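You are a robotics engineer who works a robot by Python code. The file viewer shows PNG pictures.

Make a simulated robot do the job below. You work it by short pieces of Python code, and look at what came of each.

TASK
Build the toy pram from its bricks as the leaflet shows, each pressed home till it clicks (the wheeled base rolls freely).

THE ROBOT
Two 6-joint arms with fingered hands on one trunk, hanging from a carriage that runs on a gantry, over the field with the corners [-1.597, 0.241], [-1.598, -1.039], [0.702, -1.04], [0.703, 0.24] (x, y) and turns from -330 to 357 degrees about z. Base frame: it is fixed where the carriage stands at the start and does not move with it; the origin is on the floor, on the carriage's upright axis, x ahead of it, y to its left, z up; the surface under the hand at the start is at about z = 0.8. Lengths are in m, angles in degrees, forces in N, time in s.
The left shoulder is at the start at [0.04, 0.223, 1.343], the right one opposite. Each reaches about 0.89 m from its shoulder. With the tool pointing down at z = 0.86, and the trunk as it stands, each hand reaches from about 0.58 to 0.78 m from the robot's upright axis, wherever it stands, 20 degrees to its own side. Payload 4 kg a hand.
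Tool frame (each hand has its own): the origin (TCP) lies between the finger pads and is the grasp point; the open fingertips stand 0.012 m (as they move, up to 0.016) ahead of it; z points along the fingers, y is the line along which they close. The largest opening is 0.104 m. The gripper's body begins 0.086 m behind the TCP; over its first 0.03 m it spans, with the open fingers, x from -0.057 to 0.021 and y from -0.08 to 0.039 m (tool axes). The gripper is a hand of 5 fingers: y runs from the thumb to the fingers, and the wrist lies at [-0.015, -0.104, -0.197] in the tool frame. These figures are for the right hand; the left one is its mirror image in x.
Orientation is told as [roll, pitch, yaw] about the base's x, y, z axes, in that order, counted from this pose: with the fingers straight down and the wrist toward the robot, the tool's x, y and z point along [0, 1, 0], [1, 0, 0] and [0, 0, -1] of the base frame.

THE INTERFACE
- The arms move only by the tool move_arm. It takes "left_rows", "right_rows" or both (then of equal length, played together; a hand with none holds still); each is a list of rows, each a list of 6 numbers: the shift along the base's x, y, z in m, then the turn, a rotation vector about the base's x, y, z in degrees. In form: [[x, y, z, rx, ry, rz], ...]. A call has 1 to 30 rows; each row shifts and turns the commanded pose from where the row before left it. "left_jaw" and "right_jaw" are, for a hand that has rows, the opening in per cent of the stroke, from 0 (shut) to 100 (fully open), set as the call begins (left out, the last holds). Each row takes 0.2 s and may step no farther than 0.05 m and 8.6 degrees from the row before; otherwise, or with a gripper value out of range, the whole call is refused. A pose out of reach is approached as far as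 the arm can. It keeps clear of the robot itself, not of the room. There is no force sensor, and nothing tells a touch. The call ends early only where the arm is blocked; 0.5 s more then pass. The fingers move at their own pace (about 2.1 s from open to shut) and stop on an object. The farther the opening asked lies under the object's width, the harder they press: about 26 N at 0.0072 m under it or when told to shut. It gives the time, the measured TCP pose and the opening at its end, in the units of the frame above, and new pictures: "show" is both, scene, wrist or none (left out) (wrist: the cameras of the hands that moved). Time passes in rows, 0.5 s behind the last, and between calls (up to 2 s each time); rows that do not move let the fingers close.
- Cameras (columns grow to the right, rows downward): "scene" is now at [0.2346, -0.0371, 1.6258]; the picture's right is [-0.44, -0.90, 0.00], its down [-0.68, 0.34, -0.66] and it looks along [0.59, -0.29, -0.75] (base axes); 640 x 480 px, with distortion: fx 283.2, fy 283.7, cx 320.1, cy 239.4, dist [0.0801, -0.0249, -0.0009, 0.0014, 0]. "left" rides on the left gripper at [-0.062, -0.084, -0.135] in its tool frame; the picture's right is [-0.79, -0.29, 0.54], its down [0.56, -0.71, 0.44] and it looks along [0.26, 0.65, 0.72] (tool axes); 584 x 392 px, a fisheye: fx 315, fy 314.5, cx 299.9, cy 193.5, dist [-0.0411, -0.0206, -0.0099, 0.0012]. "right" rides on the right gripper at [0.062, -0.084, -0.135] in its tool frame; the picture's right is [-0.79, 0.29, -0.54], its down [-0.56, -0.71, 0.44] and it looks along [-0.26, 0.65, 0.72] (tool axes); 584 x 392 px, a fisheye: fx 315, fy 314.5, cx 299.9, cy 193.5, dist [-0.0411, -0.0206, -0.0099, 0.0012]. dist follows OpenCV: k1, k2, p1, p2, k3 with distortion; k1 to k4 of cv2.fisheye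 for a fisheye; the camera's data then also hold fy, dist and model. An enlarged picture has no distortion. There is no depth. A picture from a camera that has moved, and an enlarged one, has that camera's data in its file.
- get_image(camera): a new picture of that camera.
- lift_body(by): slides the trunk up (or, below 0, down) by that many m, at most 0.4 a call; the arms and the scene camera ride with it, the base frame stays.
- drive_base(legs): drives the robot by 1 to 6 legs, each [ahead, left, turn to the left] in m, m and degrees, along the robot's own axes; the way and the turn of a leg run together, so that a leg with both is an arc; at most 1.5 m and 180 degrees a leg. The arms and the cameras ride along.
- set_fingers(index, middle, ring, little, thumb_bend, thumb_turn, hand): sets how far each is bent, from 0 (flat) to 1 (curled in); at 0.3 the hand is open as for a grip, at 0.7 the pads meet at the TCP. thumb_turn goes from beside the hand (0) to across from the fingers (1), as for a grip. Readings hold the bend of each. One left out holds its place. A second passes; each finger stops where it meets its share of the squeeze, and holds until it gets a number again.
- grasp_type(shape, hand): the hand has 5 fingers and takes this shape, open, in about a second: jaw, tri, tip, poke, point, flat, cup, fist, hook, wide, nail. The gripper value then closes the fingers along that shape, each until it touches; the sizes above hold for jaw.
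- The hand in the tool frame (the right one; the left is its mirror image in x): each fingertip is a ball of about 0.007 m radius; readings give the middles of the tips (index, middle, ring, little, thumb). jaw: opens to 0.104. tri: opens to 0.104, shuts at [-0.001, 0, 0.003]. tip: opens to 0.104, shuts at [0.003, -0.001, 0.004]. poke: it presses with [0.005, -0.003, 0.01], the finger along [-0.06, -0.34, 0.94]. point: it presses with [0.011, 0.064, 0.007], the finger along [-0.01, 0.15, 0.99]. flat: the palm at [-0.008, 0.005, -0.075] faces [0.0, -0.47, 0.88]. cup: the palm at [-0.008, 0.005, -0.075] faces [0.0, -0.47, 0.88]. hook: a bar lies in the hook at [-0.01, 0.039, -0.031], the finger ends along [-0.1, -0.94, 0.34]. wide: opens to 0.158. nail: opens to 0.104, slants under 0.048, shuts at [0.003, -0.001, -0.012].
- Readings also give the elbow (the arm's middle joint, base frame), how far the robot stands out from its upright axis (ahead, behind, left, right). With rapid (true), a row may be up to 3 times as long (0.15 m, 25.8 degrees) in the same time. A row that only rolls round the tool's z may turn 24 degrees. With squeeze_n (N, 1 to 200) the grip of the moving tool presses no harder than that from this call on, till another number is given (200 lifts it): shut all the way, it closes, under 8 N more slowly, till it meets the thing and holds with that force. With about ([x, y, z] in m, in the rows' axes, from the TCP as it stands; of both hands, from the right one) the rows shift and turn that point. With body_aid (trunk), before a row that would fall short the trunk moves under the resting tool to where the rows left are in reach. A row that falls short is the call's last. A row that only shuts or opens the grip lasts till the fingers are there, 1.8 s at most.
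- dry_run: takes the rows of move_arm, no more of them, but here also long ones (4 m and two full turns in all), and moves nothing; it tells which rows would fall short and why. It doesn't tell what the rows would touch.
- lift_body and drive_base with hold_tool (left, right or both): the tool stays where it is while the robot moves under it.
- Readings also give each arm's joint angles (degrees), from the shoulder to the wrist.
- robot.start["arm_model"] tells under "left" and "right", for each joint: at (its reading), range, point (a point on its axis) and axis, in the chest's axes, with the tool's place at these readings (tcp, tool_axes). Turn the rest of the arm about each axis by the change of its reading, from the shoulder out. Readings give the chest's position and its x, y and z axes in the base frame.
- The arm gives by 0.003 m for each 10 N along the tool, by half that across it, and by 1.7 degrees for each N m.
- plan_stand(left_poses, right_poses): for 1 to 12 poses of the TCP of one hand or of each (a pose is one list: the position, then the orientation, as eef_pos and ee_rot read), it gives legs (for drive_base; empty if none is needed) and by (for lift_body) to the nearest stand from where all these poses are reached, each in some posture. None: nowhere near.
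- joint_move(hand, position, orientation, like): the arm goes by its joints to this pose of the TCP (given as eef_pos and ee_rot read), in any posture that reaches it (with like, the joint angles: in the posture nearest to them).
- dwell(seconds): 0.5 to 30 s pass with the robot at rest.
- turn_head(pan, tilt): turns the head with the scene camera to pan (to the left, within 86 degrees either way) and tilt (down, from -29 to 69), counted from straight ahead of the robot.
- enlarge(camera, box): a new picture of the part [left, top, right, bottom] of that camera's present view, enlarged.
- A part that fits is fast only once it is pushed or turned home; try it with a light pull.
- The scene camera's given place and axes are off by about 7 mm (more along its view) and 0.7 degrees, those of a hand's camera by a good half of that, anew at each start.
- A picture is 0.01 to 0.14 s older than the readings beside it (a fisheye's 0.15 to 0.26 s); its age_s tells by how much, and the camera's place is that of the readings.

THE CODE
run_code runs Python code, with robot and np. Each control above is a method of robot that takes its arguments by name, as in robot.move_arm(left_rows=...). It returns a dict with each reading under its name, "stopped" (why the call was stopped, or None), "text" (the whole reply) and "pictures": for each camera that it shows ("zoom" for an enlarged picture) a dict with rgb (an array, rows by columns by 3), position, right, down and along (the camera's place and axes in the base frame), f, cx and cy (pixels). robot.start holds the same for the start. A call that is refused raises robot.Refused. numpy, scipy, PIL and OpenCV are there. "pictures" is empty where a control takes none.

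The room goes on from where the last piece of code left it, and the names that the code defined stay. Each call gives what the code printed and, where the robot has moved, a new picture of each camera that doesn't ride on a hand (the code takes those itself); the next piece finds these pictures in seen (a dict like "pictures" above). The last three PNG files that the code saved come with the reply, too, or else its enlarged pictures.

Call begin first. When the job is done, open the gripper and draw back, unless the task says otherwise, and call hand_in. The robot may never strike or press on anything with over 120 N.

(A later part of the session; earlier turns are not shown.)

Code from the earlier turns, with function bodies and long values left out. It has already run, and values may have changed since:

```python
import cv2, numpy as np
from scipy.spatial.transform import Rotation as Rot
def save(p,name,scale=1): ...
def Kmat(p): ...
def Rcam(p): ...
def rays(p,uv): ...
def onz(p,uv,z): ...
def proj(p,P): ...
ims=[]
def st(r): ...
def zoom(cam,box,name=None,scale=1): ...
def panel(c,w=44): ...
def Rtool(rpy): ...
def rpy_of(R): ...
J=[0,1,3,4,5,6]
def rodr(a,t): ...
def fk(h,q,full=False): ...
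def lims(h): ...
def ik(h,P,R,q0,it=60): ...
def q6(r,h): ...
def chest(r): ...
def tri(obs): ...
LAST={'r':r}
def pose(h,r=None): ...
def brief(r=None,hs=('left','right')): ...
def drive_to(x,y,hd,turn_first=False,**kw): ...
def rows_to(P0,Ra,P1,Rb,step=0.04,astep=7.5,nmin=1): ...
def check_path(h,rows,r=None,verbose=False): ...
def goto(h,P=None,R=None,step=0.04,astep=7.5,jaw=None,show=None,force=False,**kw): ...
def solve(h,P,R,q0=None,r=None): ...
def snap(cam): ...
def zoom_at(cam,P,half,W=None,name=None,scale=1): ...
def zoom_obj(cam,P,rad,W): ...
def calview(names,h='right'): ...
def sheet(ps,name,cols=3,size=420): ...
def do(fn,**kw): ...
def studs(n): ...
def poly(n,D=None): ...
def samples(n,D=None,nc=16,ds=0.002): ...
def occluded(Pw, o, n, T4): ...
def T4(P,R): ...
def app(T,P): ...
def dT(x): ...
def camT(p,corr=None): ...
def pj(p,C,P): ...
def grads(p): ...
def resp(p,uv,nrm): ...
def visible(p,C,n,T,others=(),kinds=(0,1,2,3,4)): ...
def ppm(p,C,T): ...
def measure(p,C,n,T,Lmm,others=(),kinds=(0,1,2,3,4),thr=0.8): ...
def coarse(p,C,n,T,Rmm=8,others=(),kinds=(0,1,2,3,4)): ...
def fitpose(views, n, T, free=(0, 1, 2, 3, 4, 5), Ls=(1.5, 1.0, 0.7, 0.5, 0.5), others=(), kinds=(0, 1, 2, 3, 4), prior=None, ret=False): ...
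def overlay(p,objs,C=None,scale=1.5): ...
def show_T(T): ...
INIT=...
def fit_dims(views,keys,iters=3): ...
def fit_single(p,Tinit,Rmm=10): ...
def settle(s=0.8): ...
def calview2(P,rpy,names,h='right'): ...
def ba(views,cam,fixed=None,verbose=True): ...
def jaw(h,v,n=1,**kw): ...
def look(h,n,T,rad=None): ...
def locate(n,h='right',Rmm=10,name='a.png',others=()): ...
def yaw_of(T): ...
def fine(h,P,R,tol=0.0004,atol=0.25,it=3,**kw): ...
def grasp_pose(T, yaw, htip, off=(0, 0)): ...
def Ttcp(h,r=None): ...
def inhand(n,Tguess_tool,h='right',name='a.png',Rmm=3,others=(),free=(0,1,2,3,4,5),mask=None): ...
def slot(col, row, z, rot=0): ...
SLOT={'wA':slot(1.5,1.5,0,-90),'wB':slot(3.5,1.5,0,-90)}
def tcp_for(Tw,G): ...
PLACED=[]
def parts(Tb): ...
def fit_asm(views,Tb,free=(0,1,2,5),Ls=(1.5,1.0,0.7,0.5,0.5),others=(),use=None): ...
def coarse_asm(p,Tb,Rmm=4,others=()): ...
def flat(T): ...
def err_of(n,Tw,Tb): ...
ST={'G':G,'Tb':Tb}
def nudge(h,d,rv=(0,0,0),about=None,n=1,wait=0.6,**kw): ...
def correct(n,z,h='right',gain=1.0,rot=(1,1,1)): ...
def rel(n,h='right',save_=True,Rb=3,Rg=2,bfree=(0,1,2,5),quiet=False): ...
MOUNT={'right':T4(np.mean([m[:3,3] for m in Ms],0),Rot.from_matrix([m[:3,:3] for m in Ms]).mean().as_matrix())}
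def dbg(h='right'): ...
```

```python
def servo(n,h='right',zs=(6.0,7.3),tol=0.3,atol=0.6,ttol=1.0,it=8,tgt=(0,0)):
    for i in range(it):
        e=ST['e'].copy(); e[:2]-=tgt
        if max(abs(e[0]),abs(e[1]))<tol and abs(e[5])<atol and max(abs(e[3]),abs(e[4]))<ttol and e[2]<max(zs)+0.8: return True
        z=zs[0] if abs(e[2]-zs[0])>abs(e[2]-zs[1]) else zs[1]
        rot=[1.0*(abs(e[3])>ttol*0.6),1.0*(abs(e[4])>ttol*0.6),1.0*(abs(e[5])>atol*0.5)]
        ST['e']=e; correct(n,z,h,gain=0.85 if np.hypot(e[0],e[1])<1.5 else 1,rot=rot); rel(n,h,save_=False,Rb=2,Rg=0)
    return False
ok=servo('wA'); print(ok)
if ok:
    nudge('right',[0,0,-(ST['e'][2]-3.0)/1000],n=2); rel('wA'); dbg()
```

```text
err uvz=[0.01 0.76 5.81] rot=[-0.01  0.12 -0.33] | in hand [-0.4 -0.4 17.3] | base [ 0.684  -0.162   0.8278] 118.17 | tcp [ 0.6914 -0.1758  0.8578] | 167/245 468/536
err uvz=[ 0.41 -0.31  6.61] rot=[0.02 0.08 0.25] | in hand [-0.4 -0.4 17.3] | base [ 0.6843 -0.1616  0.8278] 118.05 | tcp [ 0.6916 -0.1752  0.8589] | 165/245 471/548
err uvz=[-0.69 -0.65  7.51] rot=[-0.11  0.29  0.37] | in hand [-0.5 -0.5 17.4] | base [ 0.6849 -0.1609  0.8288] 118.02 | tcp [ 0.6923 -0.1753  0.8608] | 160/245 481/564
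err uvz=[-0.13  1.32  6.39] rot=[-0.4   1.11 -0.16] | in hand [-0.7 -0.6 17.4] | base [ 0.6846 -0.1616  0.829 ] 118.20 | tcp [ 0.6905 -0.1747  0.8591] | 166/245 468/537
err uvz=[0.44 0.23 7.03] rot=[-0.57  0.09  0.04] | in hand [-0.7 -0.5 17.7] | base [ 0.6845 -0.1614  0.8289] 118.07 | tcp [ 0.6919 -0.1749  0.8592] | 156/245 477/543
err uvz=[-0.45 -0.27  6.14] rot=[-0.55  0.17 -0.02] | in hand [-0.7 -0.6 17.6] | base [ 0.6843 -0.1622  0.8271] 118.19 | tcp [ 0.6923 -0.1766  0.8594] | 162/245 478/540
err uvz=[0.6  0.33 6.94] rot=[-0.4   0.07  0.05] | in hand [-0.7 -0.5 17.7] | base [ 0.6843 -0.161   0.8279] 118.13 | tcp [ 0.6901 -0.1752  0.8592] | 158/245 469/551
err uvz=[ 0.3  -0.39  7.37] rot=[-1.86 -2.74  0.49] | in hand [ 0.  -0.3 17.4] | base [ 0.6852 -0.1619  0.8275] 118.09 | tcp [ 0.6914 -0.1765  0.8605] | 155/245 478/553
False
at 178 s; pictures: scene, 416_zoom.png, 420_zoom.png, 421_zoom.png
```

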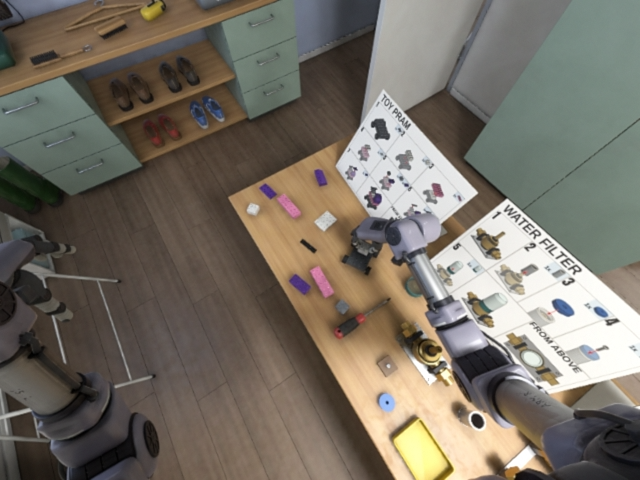

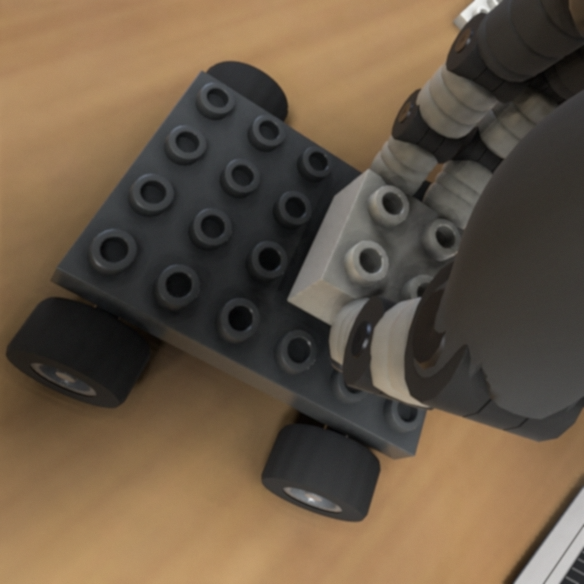

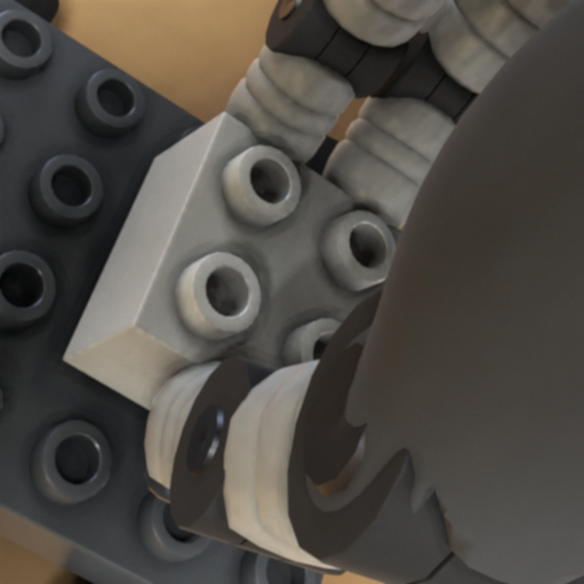

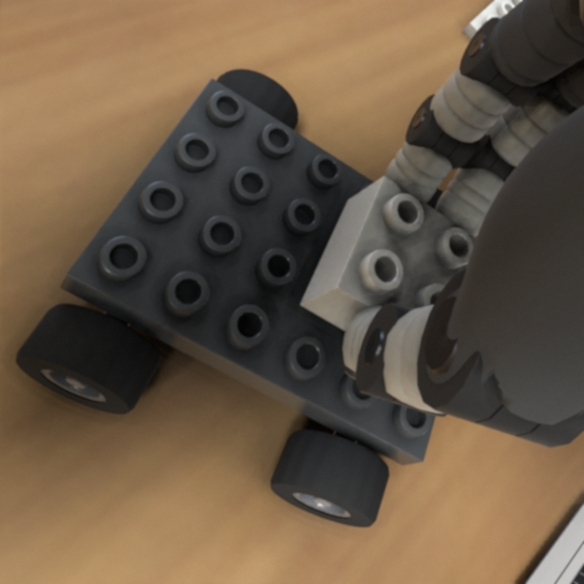

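```python
rel('wA'); dbg()
def hop(n,h='right',z=5.8,up=5.0,gain=1.0,rot=(1,1,1),tgt=(0,0)):
    e=ST['e'].copy(); e[:2]-=tgt; Rb=ST['Tb'][:3,:3]
    d=Rb@np.array([-e[0]*gain,-e[1]*gain,0])/1000; rv=-Rb@(e[3:]*np.array(rot))*gain
    u=max(z+up-e[2],0)/1000; dn=(e[2]-z)/1000+u
    k=max(1,int(np.ceil(np.linalg.norm(rv)/5)),int(np.ceil(np.linalg.norm(d)/0.01))); m=max(3,int(np.ceil(dn/0.004)))
    rows=[[float(x)/k for x in [d[0],d[1],u,*rv]]]*k+[[0.0]*6]+[[0,0,-dn/m,0,0,0]]*m
    do('move_arm',**{h+'_rows':rows},about=[float(x) for x in ST['T'][:3,3]-pose(h)[0]]); settle(0.5)
def servo(n,h='right',z=5.8,tol=0.33,atol=0.6,ttol=1.0,it=8,tgt=(0,0),Rb=2):
    for i in range(it):
        e=ST['e'].copy(); e[:2]-=tgt
        rot=[1.0*(abs(e[3])>ttol*0.6),1.0*(abs(e[4])>ttol*0.6),1.0*(abs(e[5])>atol*0.5)]
        hop(n,h,z,gain=0.8 if np.hypot(e[0],e[1])<1.0 else 1,rot=rot,tgt=tgt); e=rel(n,h,save_=False,Rb=Rb,Rg=0).copy(); e[:2]-=tgt
        if max(abs(e[0]),abs(e[1]))<tol and abs(e[5])<atol and max(abs(e[3]),abs(e[4]))<ttol: return True
    return False
ok=servo('wA',it=5); print(ok)
if ok:
    nudge('right',[0,0,-(ST['e'][2]-3.0)/1000],n=2); rel('wA'); dbg()
```

```text
err uvz=[ 0.27 -0.4   7.33] rot=[-1.81 -2.74  0.46] | in hand [ 0.  -0.3 17.3] | base [ 0.6852 -0.1619  0.8276] 118.09 | tcp [ 0.6914 -0.1765  0.8605] | 150/245 469/553
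   hand in pram [-15.99  -0.34  31.07] [  0.79  -1.22 -90.31] brick rot in hand [ 1.95 -0.59  0.73] [0.8, -1.2, 27.7] [5.2, 12.7, 0.0, 90.9, 37.8, -66.8, -41.6] 0.0253 [0.262, 0.1875, 1.4092]
err uvz=[0.47 0.23 6.23] rot=[-0.76 -0.6   0.35] | in hand [ 0.1 -0.4 17.1] | base [ 0.684  -0.161   0.8288] 118.06 | tcp [ 0.6914 -0.1742  0.8578] | 165/245 457/549
err uvz=[-0.53 -0.13  4.86] rot=[ 0.67  0.35 -1.03] | in hand [ 0.1 -0.3 17.1] | base [ 0.6846 -0.1611  0.8274] 118.15 | tcp [ 0.6927 -0.175   0.8562] | 163/245 470/542
err uvz=[ 1.56 -0.65  5.33] rot=[ 0.27  0.04 -0.06] | in hand [ 0.2 -0.3 17. ] | base [ 0.6835 -0.1619  0.8277] 118.02 | tcp [ 0.6921 -0.1734  0.8577] | 165/245 450/542
err uvz=[-1.37  0.19  6.82] rot=[ 0.51 -0.09  1.3 ] | in hand [-0.3 -0.4 17.1] | base [ 0.6839 -0.1605  0.828 ] 118.10 | tcp [ 0.6923 -0.1755  0.8588] | 172/245 462/545
err uvz=[0.1  0.47 5.46] rot=[ 0.5  -0.08 -0.78] | in hand [-0.1 -0.3 17.1] | base [ 0.6847 -0.1607  0.8273] 118.06 | tcp [ 0.6925 -0.1754  0.8573] | 167/245 452/548
False
at 187 s; pictures: scene, a.png
```

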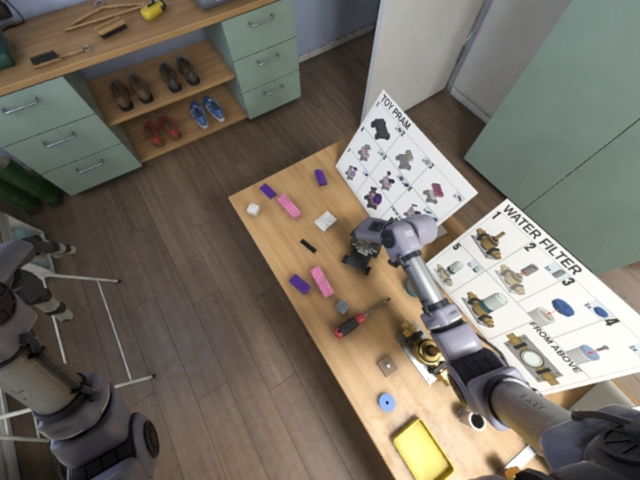

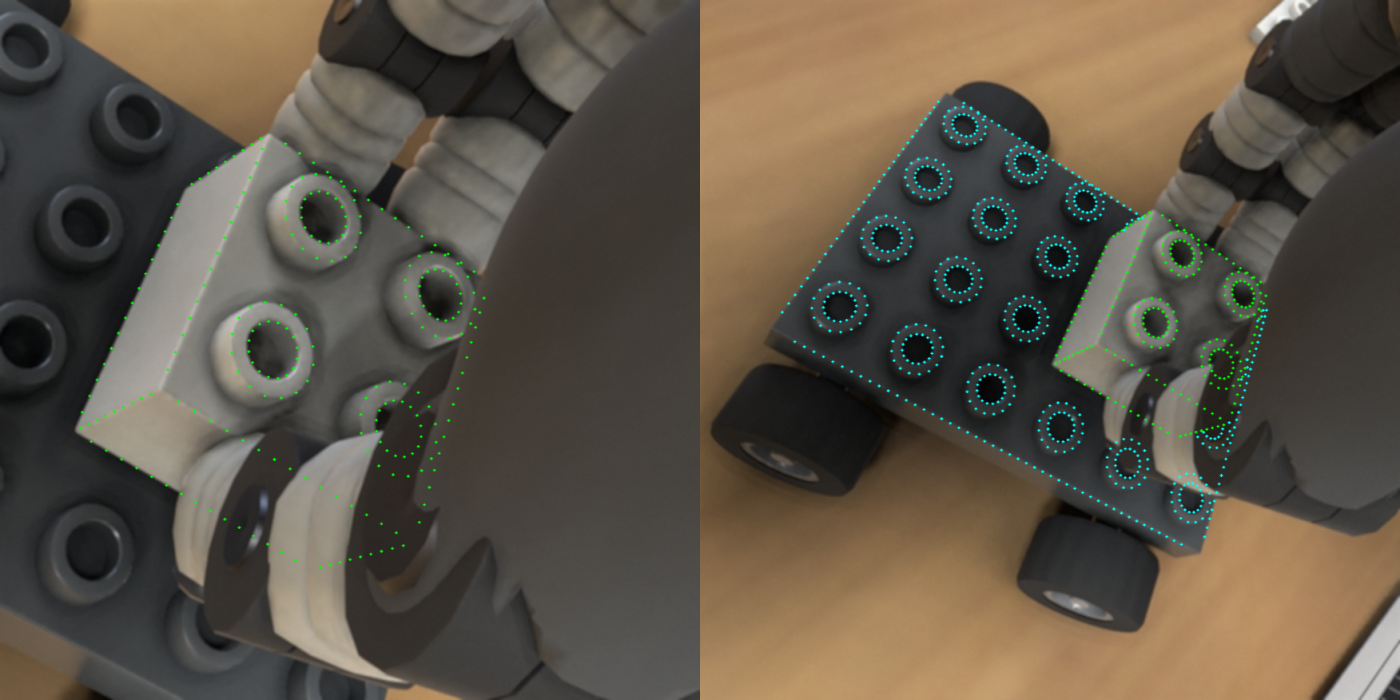

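```python
def handpos(h='right'):
    W=snap(h); Tb=flat(ST['Tb']); pb=zoom_obj(h,app(Tb,[0,0,0.006]),0.068,W); T=camT(pb)@ST['Gc']
    Tb=coarse_asm(pb,Tb,2.4,[('wA',T)]); Tb,i2=fit_asm([pb],Tb,others=[('wA',T)],Ls=(1,0.7,0.5))
    Tt=np.linalg.inv(Tb)@camT(pb)@np.linalg.inv(MOUNT[h]); return np.r_[Tt[:3,3]*1000,rpy_of(Tt[:3,:3])].round(2)
nudge('right',[0,0,0.018],n=3); a=handpos(); print(a)
Rb=ST['Tb'][:3,:3]
for d in [(0,0,-2)]*4+[(1,0,0)]*3+[(-1,0,0)]*3+[(0,1,0)]*2+[(0,-1,0)]*2+[(0,0,-2)]*3:
    nudge('right',Rb@np.array(d)/1000); b=handpos(); print(d,(b-a).round(2),b,np.array(LAST['r']['right_joint angles'])[J]); a=b
```

```text
[-15.19  -0.26  46.4   -1.02   0.49 -91.28]
(0, 0, -2) [-0.15  0.05 -1.64 -0.01 -0.02  0.01] [-15.34  -0.21  44.76  -1.03   0.47 -91.27] [  4.8  11.4  94.2  32.8 -69.1 -38.9]
(0, 0, -2) [ 0.03  0.   -2.    0.02 -0.06  0.01] [-15.31  -0.21  42.76  -1.01   0.41 -91.26] [  4.8  11.3  93.9  32.8 -68.8 -39.1]
(0, 0, -2) [-0.86 -0.56 -1.96 -0.14 -0.04 -0.04] [-16.17  -0.77  40.8   -1.15   0.37 -91.3 ] [  5.   11.3  93.3  32.9 -68.5 -39.4]
(0, 0, -2) [ 0.93  0.54 -2.26  0.15  0.05  0.04] [-15.24  -0.23  38.54  -1.     0.42 -91.26] [  4.9  11.2  93.1  32.9 -68.2 -39.6]
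(1, 0, 0) [ 0.51 -0.89  0.06 -0.05  0.05 -0.03] [-14.73  -1.12  38.6   -1.05   0.47 -91.29] [  4.9  11.   93.1  32.7 -68.2 -39.6]
(1, 0, 0) [ 1.08  0.62 -0.16  0.02  0.06 -0.01] [-13.65  -0.5   38.44  -1.03   0.53 -91.3 ] [  4.7  11.   93.3  32.7 -68.2 -39.5]
(1, 0, 0) [ 1.4  -0.35 -0.22 -0.06  0.04 -0.02] [-12.25  -0.85  38.22  -1.09   0.57 -91.32] [  4.6  10.8  93.5  32.5 -68.3 -39.5]
(-1, 0, 0) [-1.45  0.41  0.06  0.   -0.18  0.06] [-13.7   -0.44  38.28  -1.09   0.39 -91.26] [  4.7  11.   93.3  32.7 -68.2 -39.5]
(-1, 0, 0) [-1.35  0.48  0.03 -0.02  0.   -0.03] [-15.05   0.04  38.31  -1.11   0.39 -91.29] [  4.8  11.2  93.1  32.9 -68.2 -39.6]
(-1, 0, 0) [-0.94 -0.59  0.06  0.04  0.19 -0.02] [-15.99  -0.55  38.37  -1.07   0.58 -91.31] [  5.   11.2  92.9  32.9 -68.1 -39.7]
(0, 1, 0) [ 0.48  1.59 -0.13  0.05 -0.16  0.02] [-15.51   1.04  38.24  -1.02   0.42 -91.29] [  4.8  11.3  93.2  33.  -68.1 -39.6]
(0, 1, 0) [-0.52  0.83  0.01 -0.08  0.08 -0.04] [-16.03   1.87  38.25  -1.1    0.5  -91.33] [  4.7  11.5  93.2  33.2 -68.1 -39.6]
(0, -1, 0) [ 0.46 -0.9  -0.13  0.05 -0.11  0.06] [-15.57   0.97  38.12  -1.05   0.39 -91.27] [  4.8  11.3  93.2  33.  -68.1 -39.6]
(0, -1, 0) [-0.38 -1.49  0.04 -0.08  0.11 -0.04] [-15.95  -0.52  38.16  -1.13   0.5  -91.31] [  5.   11.2  92.9  32.9 -68.1 -39.7]
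(0, 0, -2) [ 0.    0.02 -2.05  0.18  0.    0.05] [-15.95  -0.5   36.11  -0.95   0.5  -91.26] [  5.   11.1  92.5  32.9 -67.8 -39.9]
(0, 0, -2) [ 0.01  0.11 -1.61 -0.08  0.05 -0.03] [-15.94  -0.39  34.5   -1.03   0.55 -91.29] [  5.   11.1  92.2  33.  -67.6 -40. ]
(0, 0, -2) [ 0.91  0.57 -2.14  0.07 -0.04  0.02] [-15.03   0.18  32.36  -0.96   0.51 -91.27] [  4.9  11.   92.1  33.  -67.3 -40.2]
at 207 s; pictures: scene, 515_zoom.png, 519_zoom.png, 523_zoom.png
```

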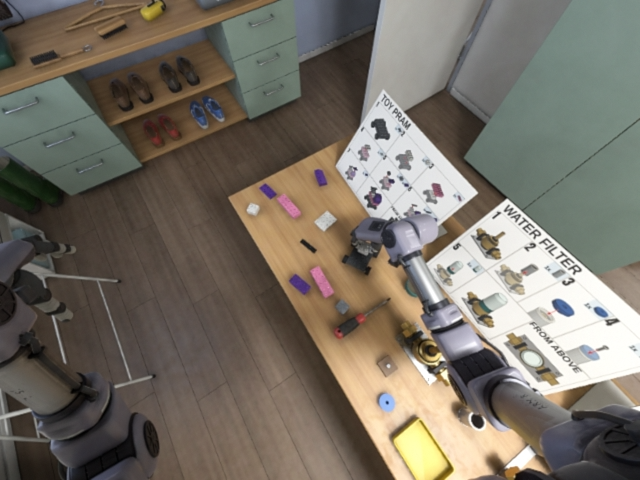

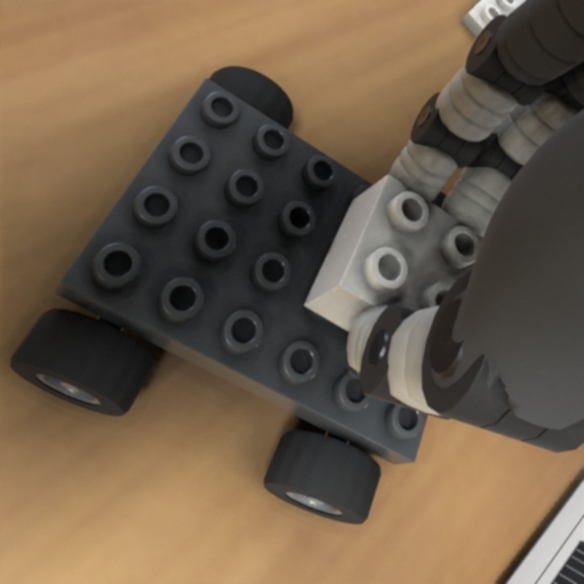

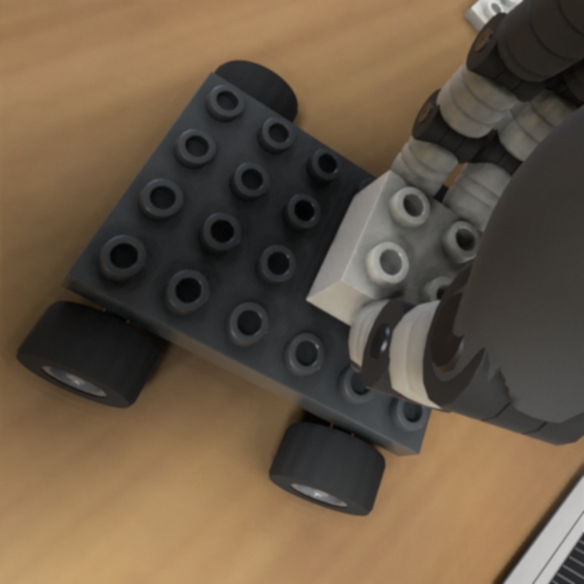

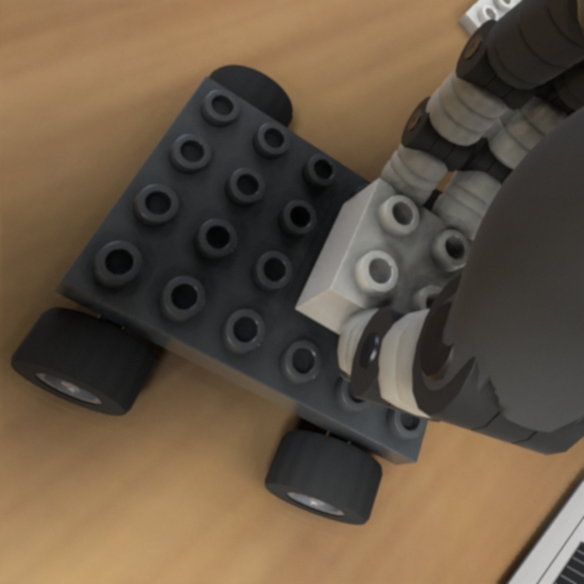

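```python
def touch(n,h='right',it=6,z=2.8,tgt=(0,0),zin=3.9):
    # hop and come down lightly on the studs; done when the brick sinks under the stud tops
    for i in range(it):
        e=ST['e'].copy(); e[:2]-=tgt; Rb=ST['Tb'][:3,:3]
        rot=np.array([1.0*(abs(e[3])>0.8),1.0*(abs(e[4])>0.8),1.0*(abs(e[5])>0.4)])
        g=0.8 if np.hypot(e[0],e[1])<1 else 1
        d=Rb@np.array([-e[0]*g,-e[1]*g,0])/1000; rv=-Rb@(e[3:]*rot)*g
        zc=ST.get('zc',e[2]); u=(7.5-zc)/1000; dn=(7.5-z)/1000
        rows=[[0,0,u,0,0,0],[float(x) for x in [d[0],d[1],0,*rv]],[0.0]*6,[0.0]*6]+[[0,0,-dn/4,0,0,0]]*4
        do('move_arm',**{h+'_rows':rows},about=[float(x) for x in ST['T'][:3,3]-pose(h)[0]]); settle(0.5); ST['zc']=z
        e=rel(n,h,save_=True,Rb=2,Rg=0)
        if e[2]<zin: return True
    return False
rel('wA',save_=False); ST.pop('zc',None)
print(touch('wA',it=5))
```

```text
err uvz=[0.52 0.65 8.92] rot=[ 0.64  0.76 -1.33] | in hand [-0.2 -0.3 17. ] | base [ 0.6843 -0.1614  0.8282] 118.00 | tcp [ 0.6908 -0.1748  0.8609] | 166/245 458/550
err uvz=[-0.03  0.17  3.92] rot=[1.03 0.49 0.02] | in hand [-0.3 -0.4 16.7] | base [ 0.6852 -0.1622  0.8283] 118.50 | tcp [ 0.6926 -0.176   0.8549] | 174/245 475/561
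err uvz=[-0.04  0.15  3.79] rot=[ 0.08  0.83 -0.22] | in hand [-0.3 -0.6 17. ] | base [ 0.684  -0.1609  0.828 ] 118.71 | tcp [ 0.6925 -0.1757  0.8552] | 169/245 459/554
True
at 212 s; pictures: scene, a.png
```

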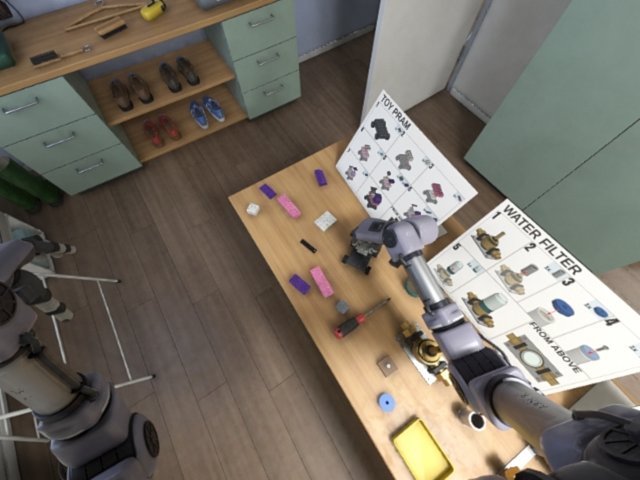

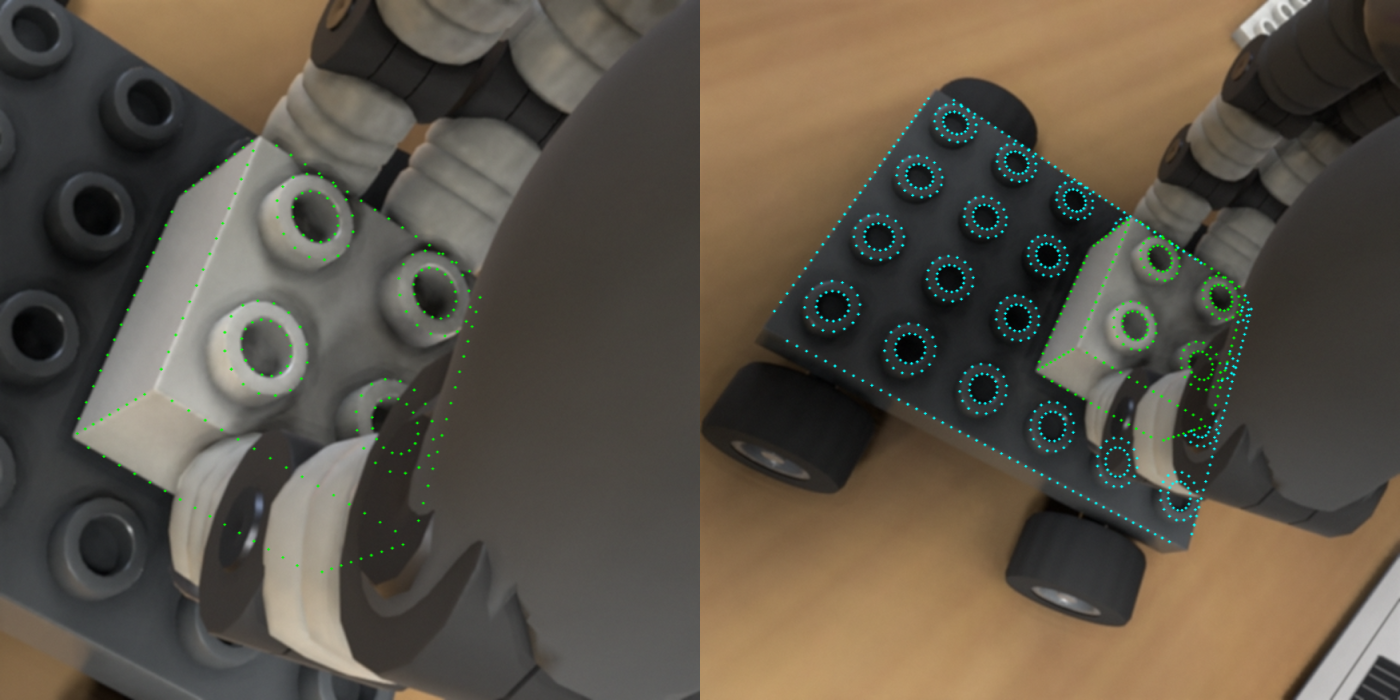

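```python
jaw('right',0,2,squeeze_n=20)
for i in range(5):
    nudge('right',[0,0,-0.002]); e=rel('wA',save_=True); dbg()
    if e[2]<0.6: break
```

```text
err uvz=[-0.03  0.05  3.48] rot=[ 0.15  0.76 -0.18] | in hand [-0.4 -0.6 16.8] | base [ 0.6842 -0.1614  0.8281] 118.70 | tcp [ 0.6929 -0.1761  0.8547] | 164/245 473/552
   hand in pram [-15.41  -0.37  26.64] [ -0.93  -0.59 -90.89] brick rot in hand [0.18 0.73 0.72] [-1.1, -0.5, 27.8] [5.0, 11.5, 0.0, 90.6, 35.0, -65.9, -42.2] 0.0227 [0.2621, 0.1873, 1.4092]
err uvz=[-0.01  0.17  3.4 ] rot=[ 0.5   1.22 -0.18] | in hand [-0.5 -0.9 16.4] | base [ 0.6866 -0.1623  0.8286] 118.72 | tcp [ 0.6936 -0.1756  0.8543] | 168/245 475/559
   hand in pram [-15.25  -0.62  26.18] [ -1.04  -0.46 -90.92] brick rot in hand [-0.18  0.95  0.75] [-1.1, -0.4, 27.7] [5.2, 11.4, 0.0, 90.3, 34.8, -65.8, -42.4] 0.0227 [0.2608, 0.1859, 1.4078]
err uvz=[-0.13  0.06  2.43] rot=[ 0.5   3.27 -0.17] | in hand [-1.1 -0.9 16.3] | base [ 0.6855 -0.1645  0.829 ] 118.64 | tcp [ 0.6944 -0.1765  0.8528] | 168/245 466/559
   hand in pram [-14.72  -0.74  25.15] [ -1.21  -0.53 -90.95] brick rot in hand [-2.06  1.01  0.78] [-1.2, -0.4, 27.7] [5.3, 11.3, 0.0, 90.1, 34.8, -65.7, -42.5] 0.0228 [0.2609, 0.1859, 1.4078]
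err uvz=[-0.16  0.06  0.55] rot=[ 0.13  1.23 -0.22] | in hand [-0.5 -0.9 16.3] | base [ 0.6864 -0.1637  0.8281] 118.71 | tcp [ 0.6949 -0.1774  0.8506] | 168/245 460/552
   hand in pram [-15.31  -0.69  23.23] [ -1.13  -0.58 -90.96] brick rot in hand [-0.1   0.7   0.75] [-1.1, -0.5, 27.7] [5.3, 11.4, 0.0, 89.7, 35.0, -65.3, -42.7] 0.0227 [0.2609, 0.1859, 1.4078]
at 218 s; pictures: scene, a.png
```

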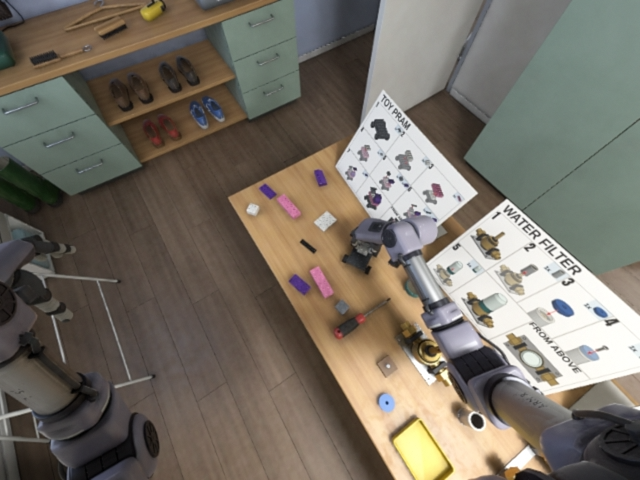

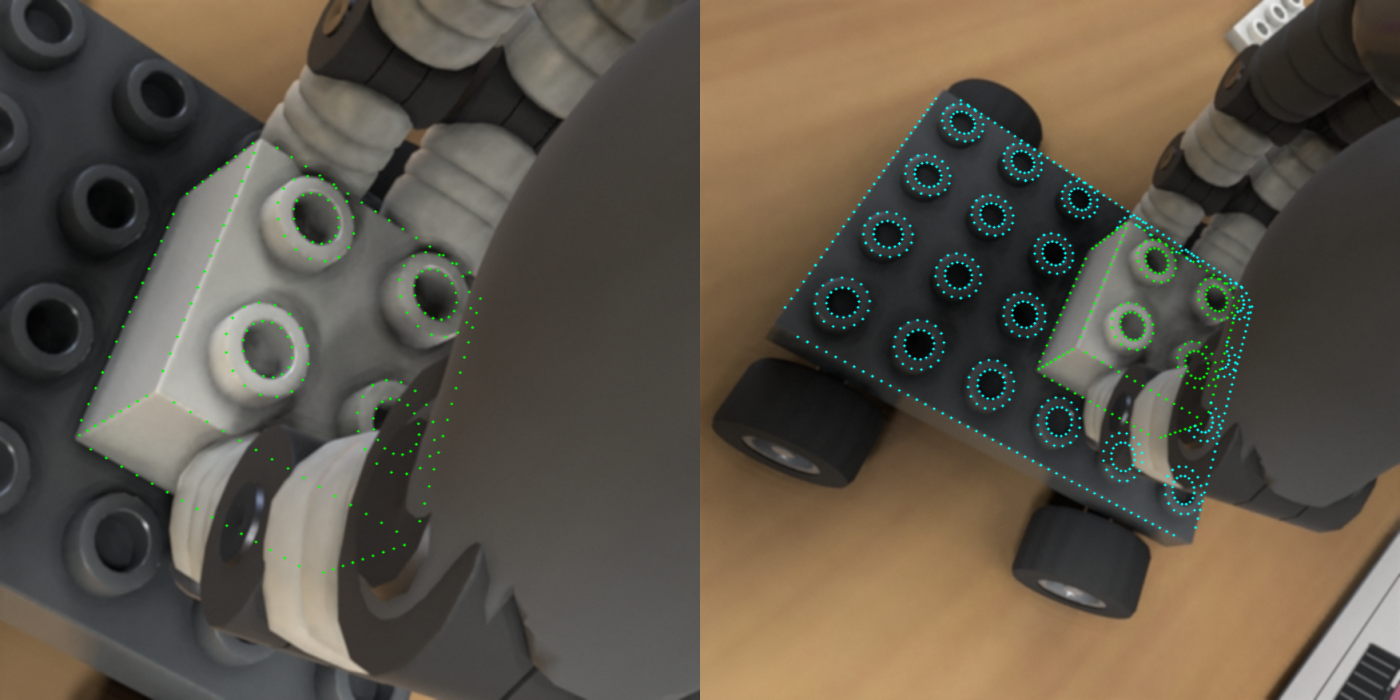

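```python
for i in range(3):
    nudge('right',[0,0,-0.002]); e=rel('wA',save_=True); dbg()
```

```text
err uvz=[-0.14 -0.02  0.23] rot=[-0.01  0.3  -0.23] | in hand [-0.2 -1.  16.2] | base [ 0.6865 -0.1639  0.8282] 118.70 | tcp [ 0.6953 -0.1777  0.8502] | 163/245 461/548
   hand in pram [-15.6   -0.88  22.86] [ -1.23  -0.66 -90.92] brick rot in hand [0.94 0.63 0.7 ] [-1.2, -0.6, 27.7] [5.3, 11.3, 0.0, 89.6, 35.0, -65.2, -42.9] 0.0215 [0.261, 0.1857, 1.4078]
err uvz=[-0.09  0.11  0.39] rot=[ 0.17  0.28 -0.24] | in hand [-0.2 -1.1 16. ] | base [ 0.6865 -0.1644  0.8274] 118.77 | tcp [ 0.6943 -0.1786  0.8507] | 166/245 452/544
   hand in pram [-15.57  -0.86  22.8 ] [ -1.3   -0.58 -90.97] brick rot in hand [1.03 0.73 0.74] [-1.2, -0.6, 27.7] [5.3, 11.4, 0.0, 89.5, 35.1, -65.1, -43.0] 0.0215 [0.2611, 0.1856, 1.4078]
err uvz=[-0.09  0.09  0.36] rot=[ 0.13  0.17 -0.16] | in hand [-0.5 -1.3 15.6] | base [ 0.6882 -0.1653  0.8274] 118.65 | tcp [ 0.6951 -0.1788  0.8504] | 171/245 459/545
   hand in pram [-15.29  -1.1   22.36] [ -1.25  -0.65 -91.02] brick rot in hand [1.08 0.76 0.88] [-1.3, -0.7, 27.6] [5.4, 11.3, 0.0, 89.3, 35.0, -64.9, -43.0] 0.0221 [0.2612, 0.1855, 1.4078]
at 222 s; pictures: scene, a.png
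```

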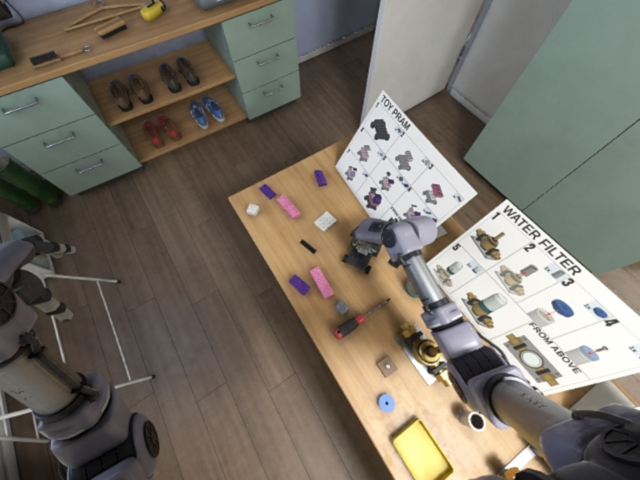

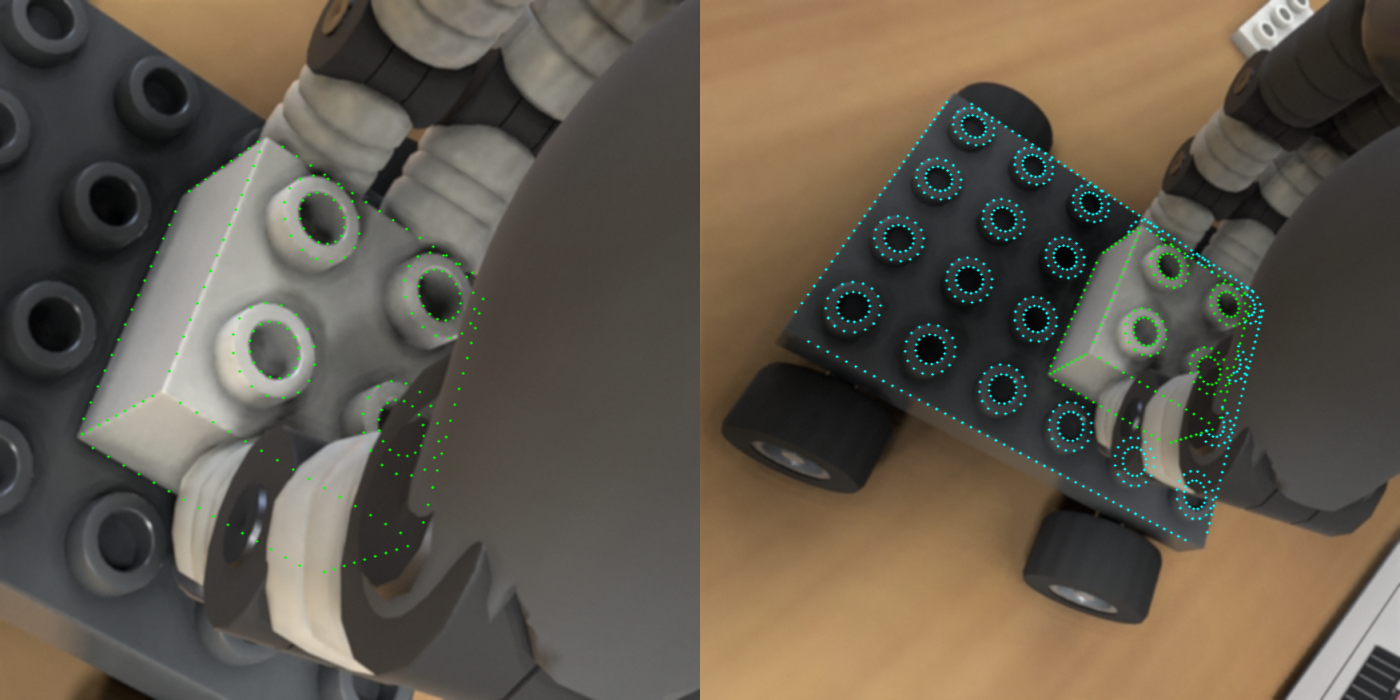

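```python
nudge('right',[0,0,0.010],n=4); rel('wA',save_=False)
jaw('right',48,1); jaw('right',48,3)
goto('right',pose('right')[0]+[0,0,0.06],step=0.012); settle()
PLACED.append('wA')
def asm(h='right',Rb=4,name='a.png',free=(0,1,2,5),each=True):
    W=snap(h); Tb=flat(ST['Tb']); top=max([0.0]+[SLOT[m][2,3] for m in PLACED])
    pb=zoom_obj(h,app(Tb,[0,0,0.006+top*0.6]),0.068+top*0.2,W)
    Tb=coarse_asm(pb,Tb,Rb); Tb,i2=fit_asm([pb],Tb,free=free); ST['Tb']=Tb; ST['pb']=pb
    print('asm',show_T(Tb),i2)
    if name: save(overlay(pb,parts(Tb)),name)
    if each:
        ps=parts(Tb); C=camT(pb)
        for i,(n,T) in enumerate(ps):
            oth=[o for j,o in enumerate(ps) if j!=i]
            if len(visible(pb,C,n,T,oth)[0])<40: continue
            T2,inf=fitpose([pb],n,T,free=(2,3,4),others=oth); d=np.linalg.inv(T)@T2
            print('   ',n,'dz %.2f'%(d[2,3]*1000),Rot.from_matrix(d[:3,:3]).as_rotvec(degrees=True).round(2),inf['inl'],inf['nvis'])
    return Tb
asm()
```

```text
err uvz=[-0.14 -0.    0.26] rot=[-0.    0.27 -0.25] | in hand [-0.5 -0.6 17. ] | base [ 0.6857 -0.1618  0.8283] 118.84 | tcp [ 0.693  -0.1749  0.853 ] | 167/245 463/544
asm p=[ 0.6861 -0.1622  0.8278] rpy=[  0.     0.   118.86] {'n': 880, 'inl': 785, 'med': 0.078}
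    base dz -0.03 [-0.08 -0.04  0.  ] 605 750
    wA dz 0.08 [ 0.   -0.09  0.  ] 181 245
at 228 s; pictures: scene, a.png
```

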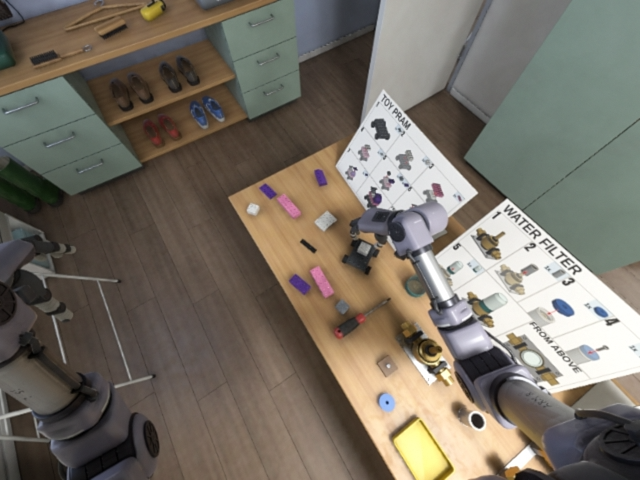

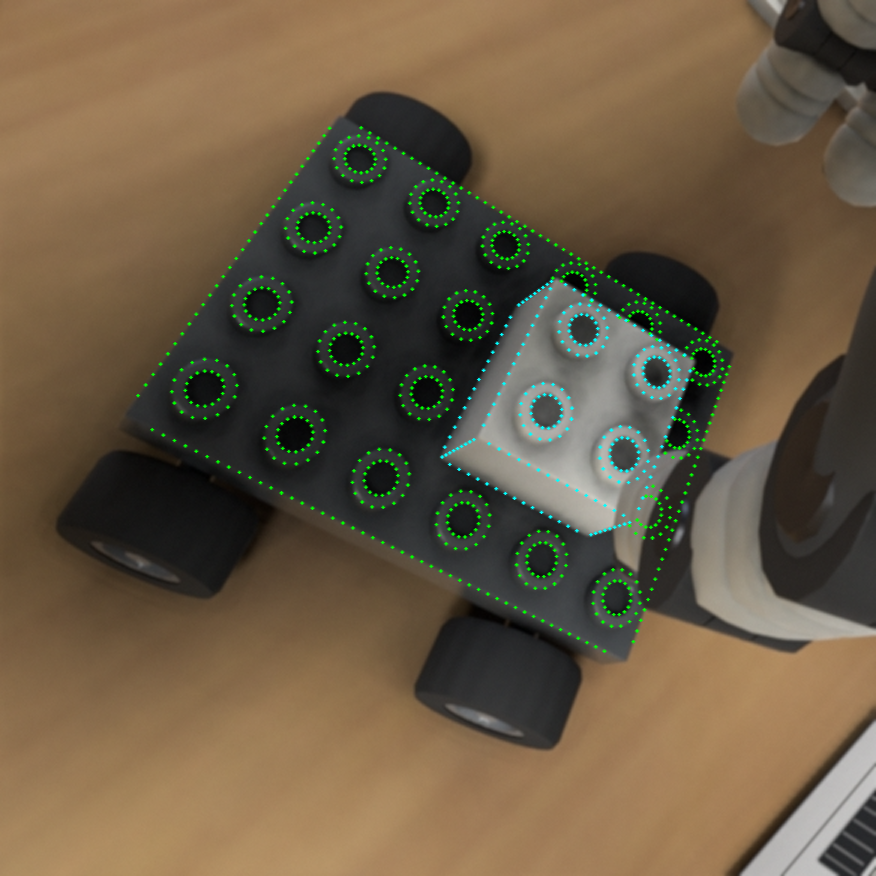

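```python
print(onz(ims[0],[(393,372),(473,343),(358,313),(333,370)],0.0), onz(ims[1],[(191,403),(237,316),(110,391)],0.0))
def stand_for(P,hd,rel=(0.48,-0.27)):
    a=np.radians(hd); R=np.array([[np.cos(a),-np.sin(a)],[np.sin(a),np.cos(a)]]); b=np.array(P[:2])-R@np.array(rel); return b
print(stand_for(INIT['wB'][:3,3],12))
```

```text
[[0.9345 0.8466 0.    ]
 [1.5331 0.849  0.    ]
 [0.9377 1.318  0.    ]
 [0.5995 0.978  0.    ]] [[0.9146 0.8509 0.    ]
 [1.5118 0.8525 0.    ]
 [0.9061 1.3306 0.    ]]
[0.504  0.2149]
at 228 s; pictures: none, as the robot has not moved
```

```python
def relP(x,y,z):
    c,Rc=chest(LAST['r']); P=c+Rc@np.array([x,y,0]); P[2]=z; return P
def heading(): return LAST['r']['robot x, y, heading'][2]
goto('left',relP(0.48,0.19,1.10),[0,0,heading()])
goto('right',relP(0.48,-0.27,0.95))
drive_to(0.50,0.215,10); brief()
def approach(n,yaw,open_,dz=0.075):
    goto('right',INIT[n][:3,3]+[0,0,dz]+Rtool([0,0,yaw])@np.array([-0.012,0,0]),[0,0,yaw],jaw=open_); settle()
    T,p=locate(n); INIT[n]=T; return T
T=approach('wB',37,48)
```

```text
left [0.953, 0.5256, 1.131] [0.1, 0.0, 10.0] w 0.1037 q [20.3, -11.8, 0.0, 123.7, -11.7, -106.3, -6.8] el [0.6677, 0.3974, 1.1]
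right [1.0305, 0.0316, 0.95] [-0.9, -0.5, 48.0] w 0.0501 q [4.4, 13.3, 0.0, 108.2, 33.7, -79.7, -31.9] el [0.6538, -0.0684, 1.0768]
base [0.5124, 0.2115, 10.0] chest [0.5092, 0.2145, 1.409] t 233.1
wB p=[1.0322 0.0498 0.8021] rpy=[ 0.   0.  37.3] {'n': 239, 'nvis': 245, 'inl': 226, 'med': 0.051885935444084645}
at 235 s; pictures: scene, a.png
```

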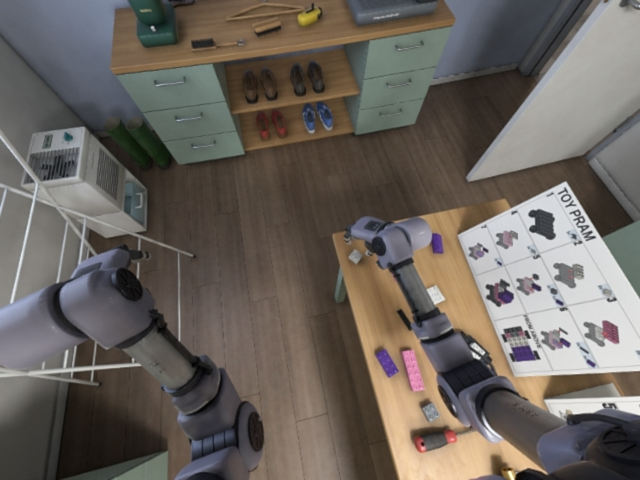

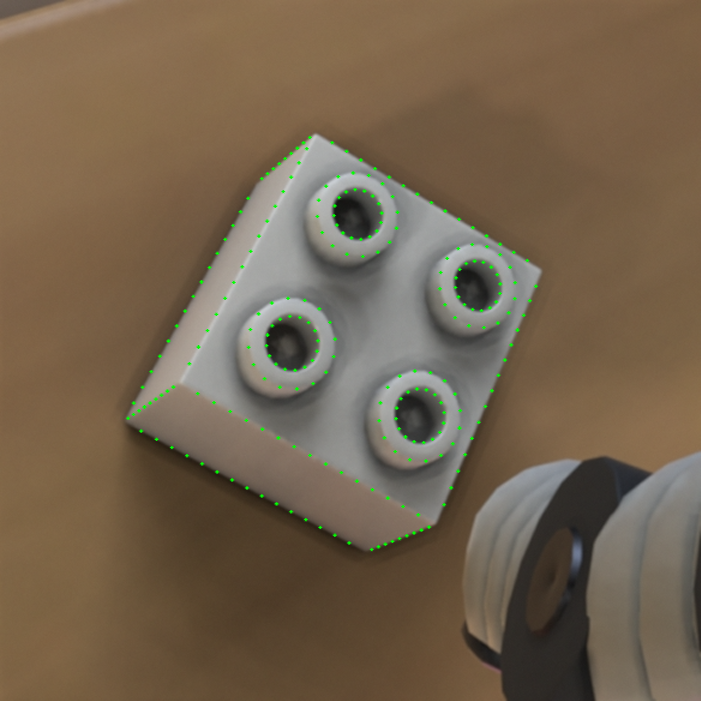

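```python
def pick(n,yaw,htip,off=(0,0),open_=48,sq=15,h='right',lift=0.07):
    T=INIT[n]; Pg,Rg=grasp_pose(T,yaw,htip,off)
    goto(h,Pg+[0,0,0.022],Rg,jaw=open_); settle(0.5)
    T2,p=locate(n,Rmm=3,name='b.png'); 
    T=T2.copy(); T[2,3]=0.5*(T2[2,3]+INIT[n][2,3]); INIT[n]=T
    yaw=yaw+((yaw_of(T2)-yaw+45)%90-45)
    Pg,Rg=grasp_pose(T,yaw,htip,off)
    goto(h,Pg,Rg,step=0.006); settle(0.5); print('at grasp',((pose(h)[0]-Pg)*1000).round(1))
    ST['G']=np.linalg.inv(Ttcp(h))@T
    r=jaw(h,0,1,squeeze_n=sq); r=settle(1.0); print('width',r[h+'_grip_width'],np.array(r[h+'_fingertips'])[[0,1,4]]*1000)
    goto(h,pose(h)[0]+[0,0,lift],step=0.01); r=settle(); print('width',r[h+'_grip_width'])
    G,p=inhand(n,ST['G'],h,name='a.png'); ST['G']=G; ST['Gc']=np.linalg.inv(camT(p))@p['T']; ST.pop('zc',None)
def over(n,dz,h='right'):
    Tt=ST['Tb']@SLOT[n]; Tt[2,3]+=dz; G=MOUNT[h]@ST['Gc']
    P,R=tcp_for(Tt,G); goto(h,P,R); settle(); ST.pop('zc',None)
pick('wB',37.3,0.012,off=(0,0.0015))
```

```text
wB p=[1.0317 0.0492 0.8036] rpy=[ 0.    0.   37.21] {'n': 212, 'nvis': 245, 'inl': 196, 'med': 0.05950715549091259}
at grasp [-1.  -0.1 -0.7]
width 0.0265 [[  7.   18.8   4. ]
 [-10.7  18.9   3.7]
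 [  0.5 -21.4   3. ]]
width 0.026
inhand wB world p=[1.0321 0.0501 0.8719] rpy=[-0.26  0.86 35.99] tool [-3.2  1.7 16.2] {'n': 150, 'nvis': 243, 'inl': 128, 'med': 0.059380785655068935}
at 243 s; pictures: scene, b.png, a.png
```

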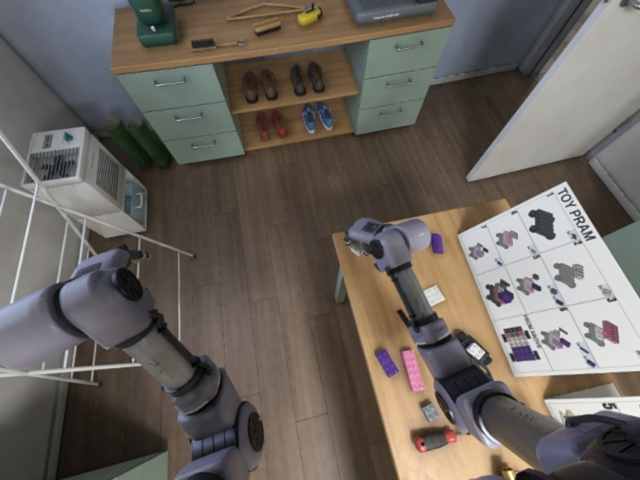

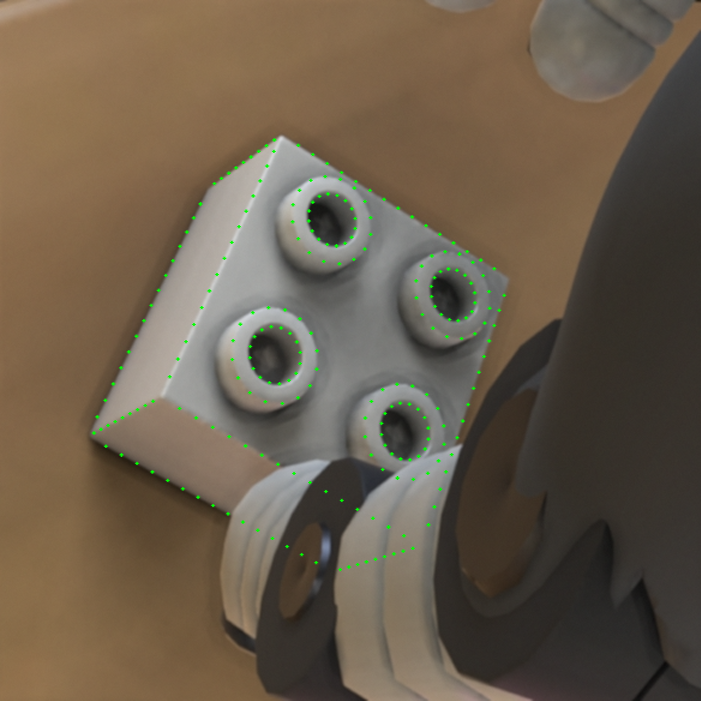

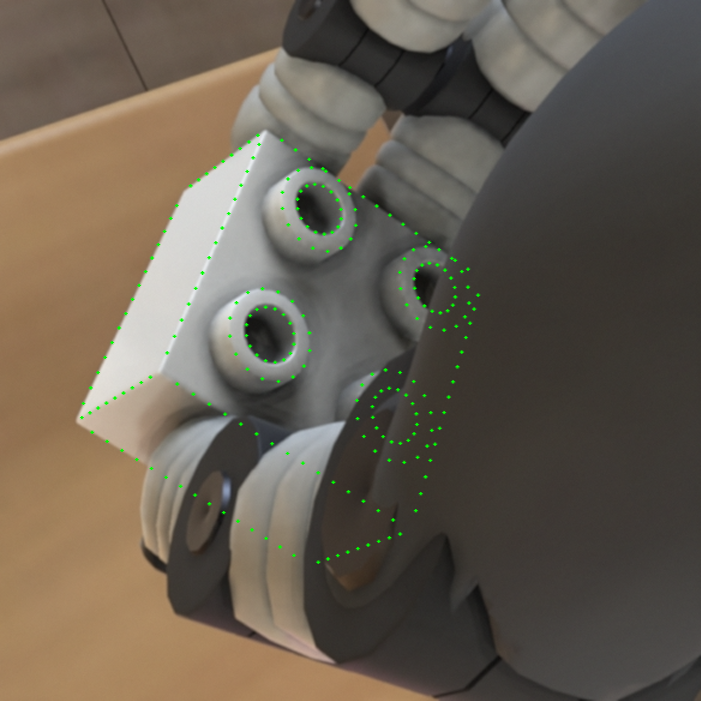

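```python
goto('right',relP(0.48,-0.27,0.93))
drive_to(0.262,0.19,-10); brief(hs=['right'])
over('wB',0.035); rel('wB',Rb=5)
hop('wB',z=26,up=3,tgt=(2,0)); rel('wB',Rb=2,Rg=0)
hop('wB',z=9,up=0,tgt=(2,0)); rel('wB',Rb=2,Rg=0)
```

```text
right [0.6845, -0.1544, 0.9295] [-0.1, -0.2, 17.3] w 0.026 q [2.3, 9.6, 0.0, 106.7, 25.0, -74.6, -23.8] el [0.2918, -0.0976, 1.0709]
base [0.2591, 0.1938, -9.7] chest [0.2569, 0.1931, 1.4088] t 246.6
err uvz=[-0.63  0.01 34.71] rot=[ 0.14 -0.29 -0.11] | in hand [-3.   0.6 14.8] | base [ 0.6851 -0.1609  0.8281] 118.74 | tcp [ 0.6746 -0.1461  0.8843] | 123/243 422/507
err uvz=[ 0.53 -1.24 25.84] rot=[-0.35  0.35  0.93] | in hand [-3.2  0.6 14.7] | base [ 0.6845 -0.1613  0.8279] 118.70 | tcp [ 0.6758 -0.1441  0.8748] | 130/243 361/465
err uvz=[2.49 0.68 9.58] rot=[ 0.01 -0.03  0.06] | in hand [-3.2  0.6 14.7] | base [ 0.6855 -0.1611  0.8285] 118.71 | tcp [ 0.6723 -0.1432  0.859 ] | 132/243 243/320
at 252 s; pictures: scene, a.png
```

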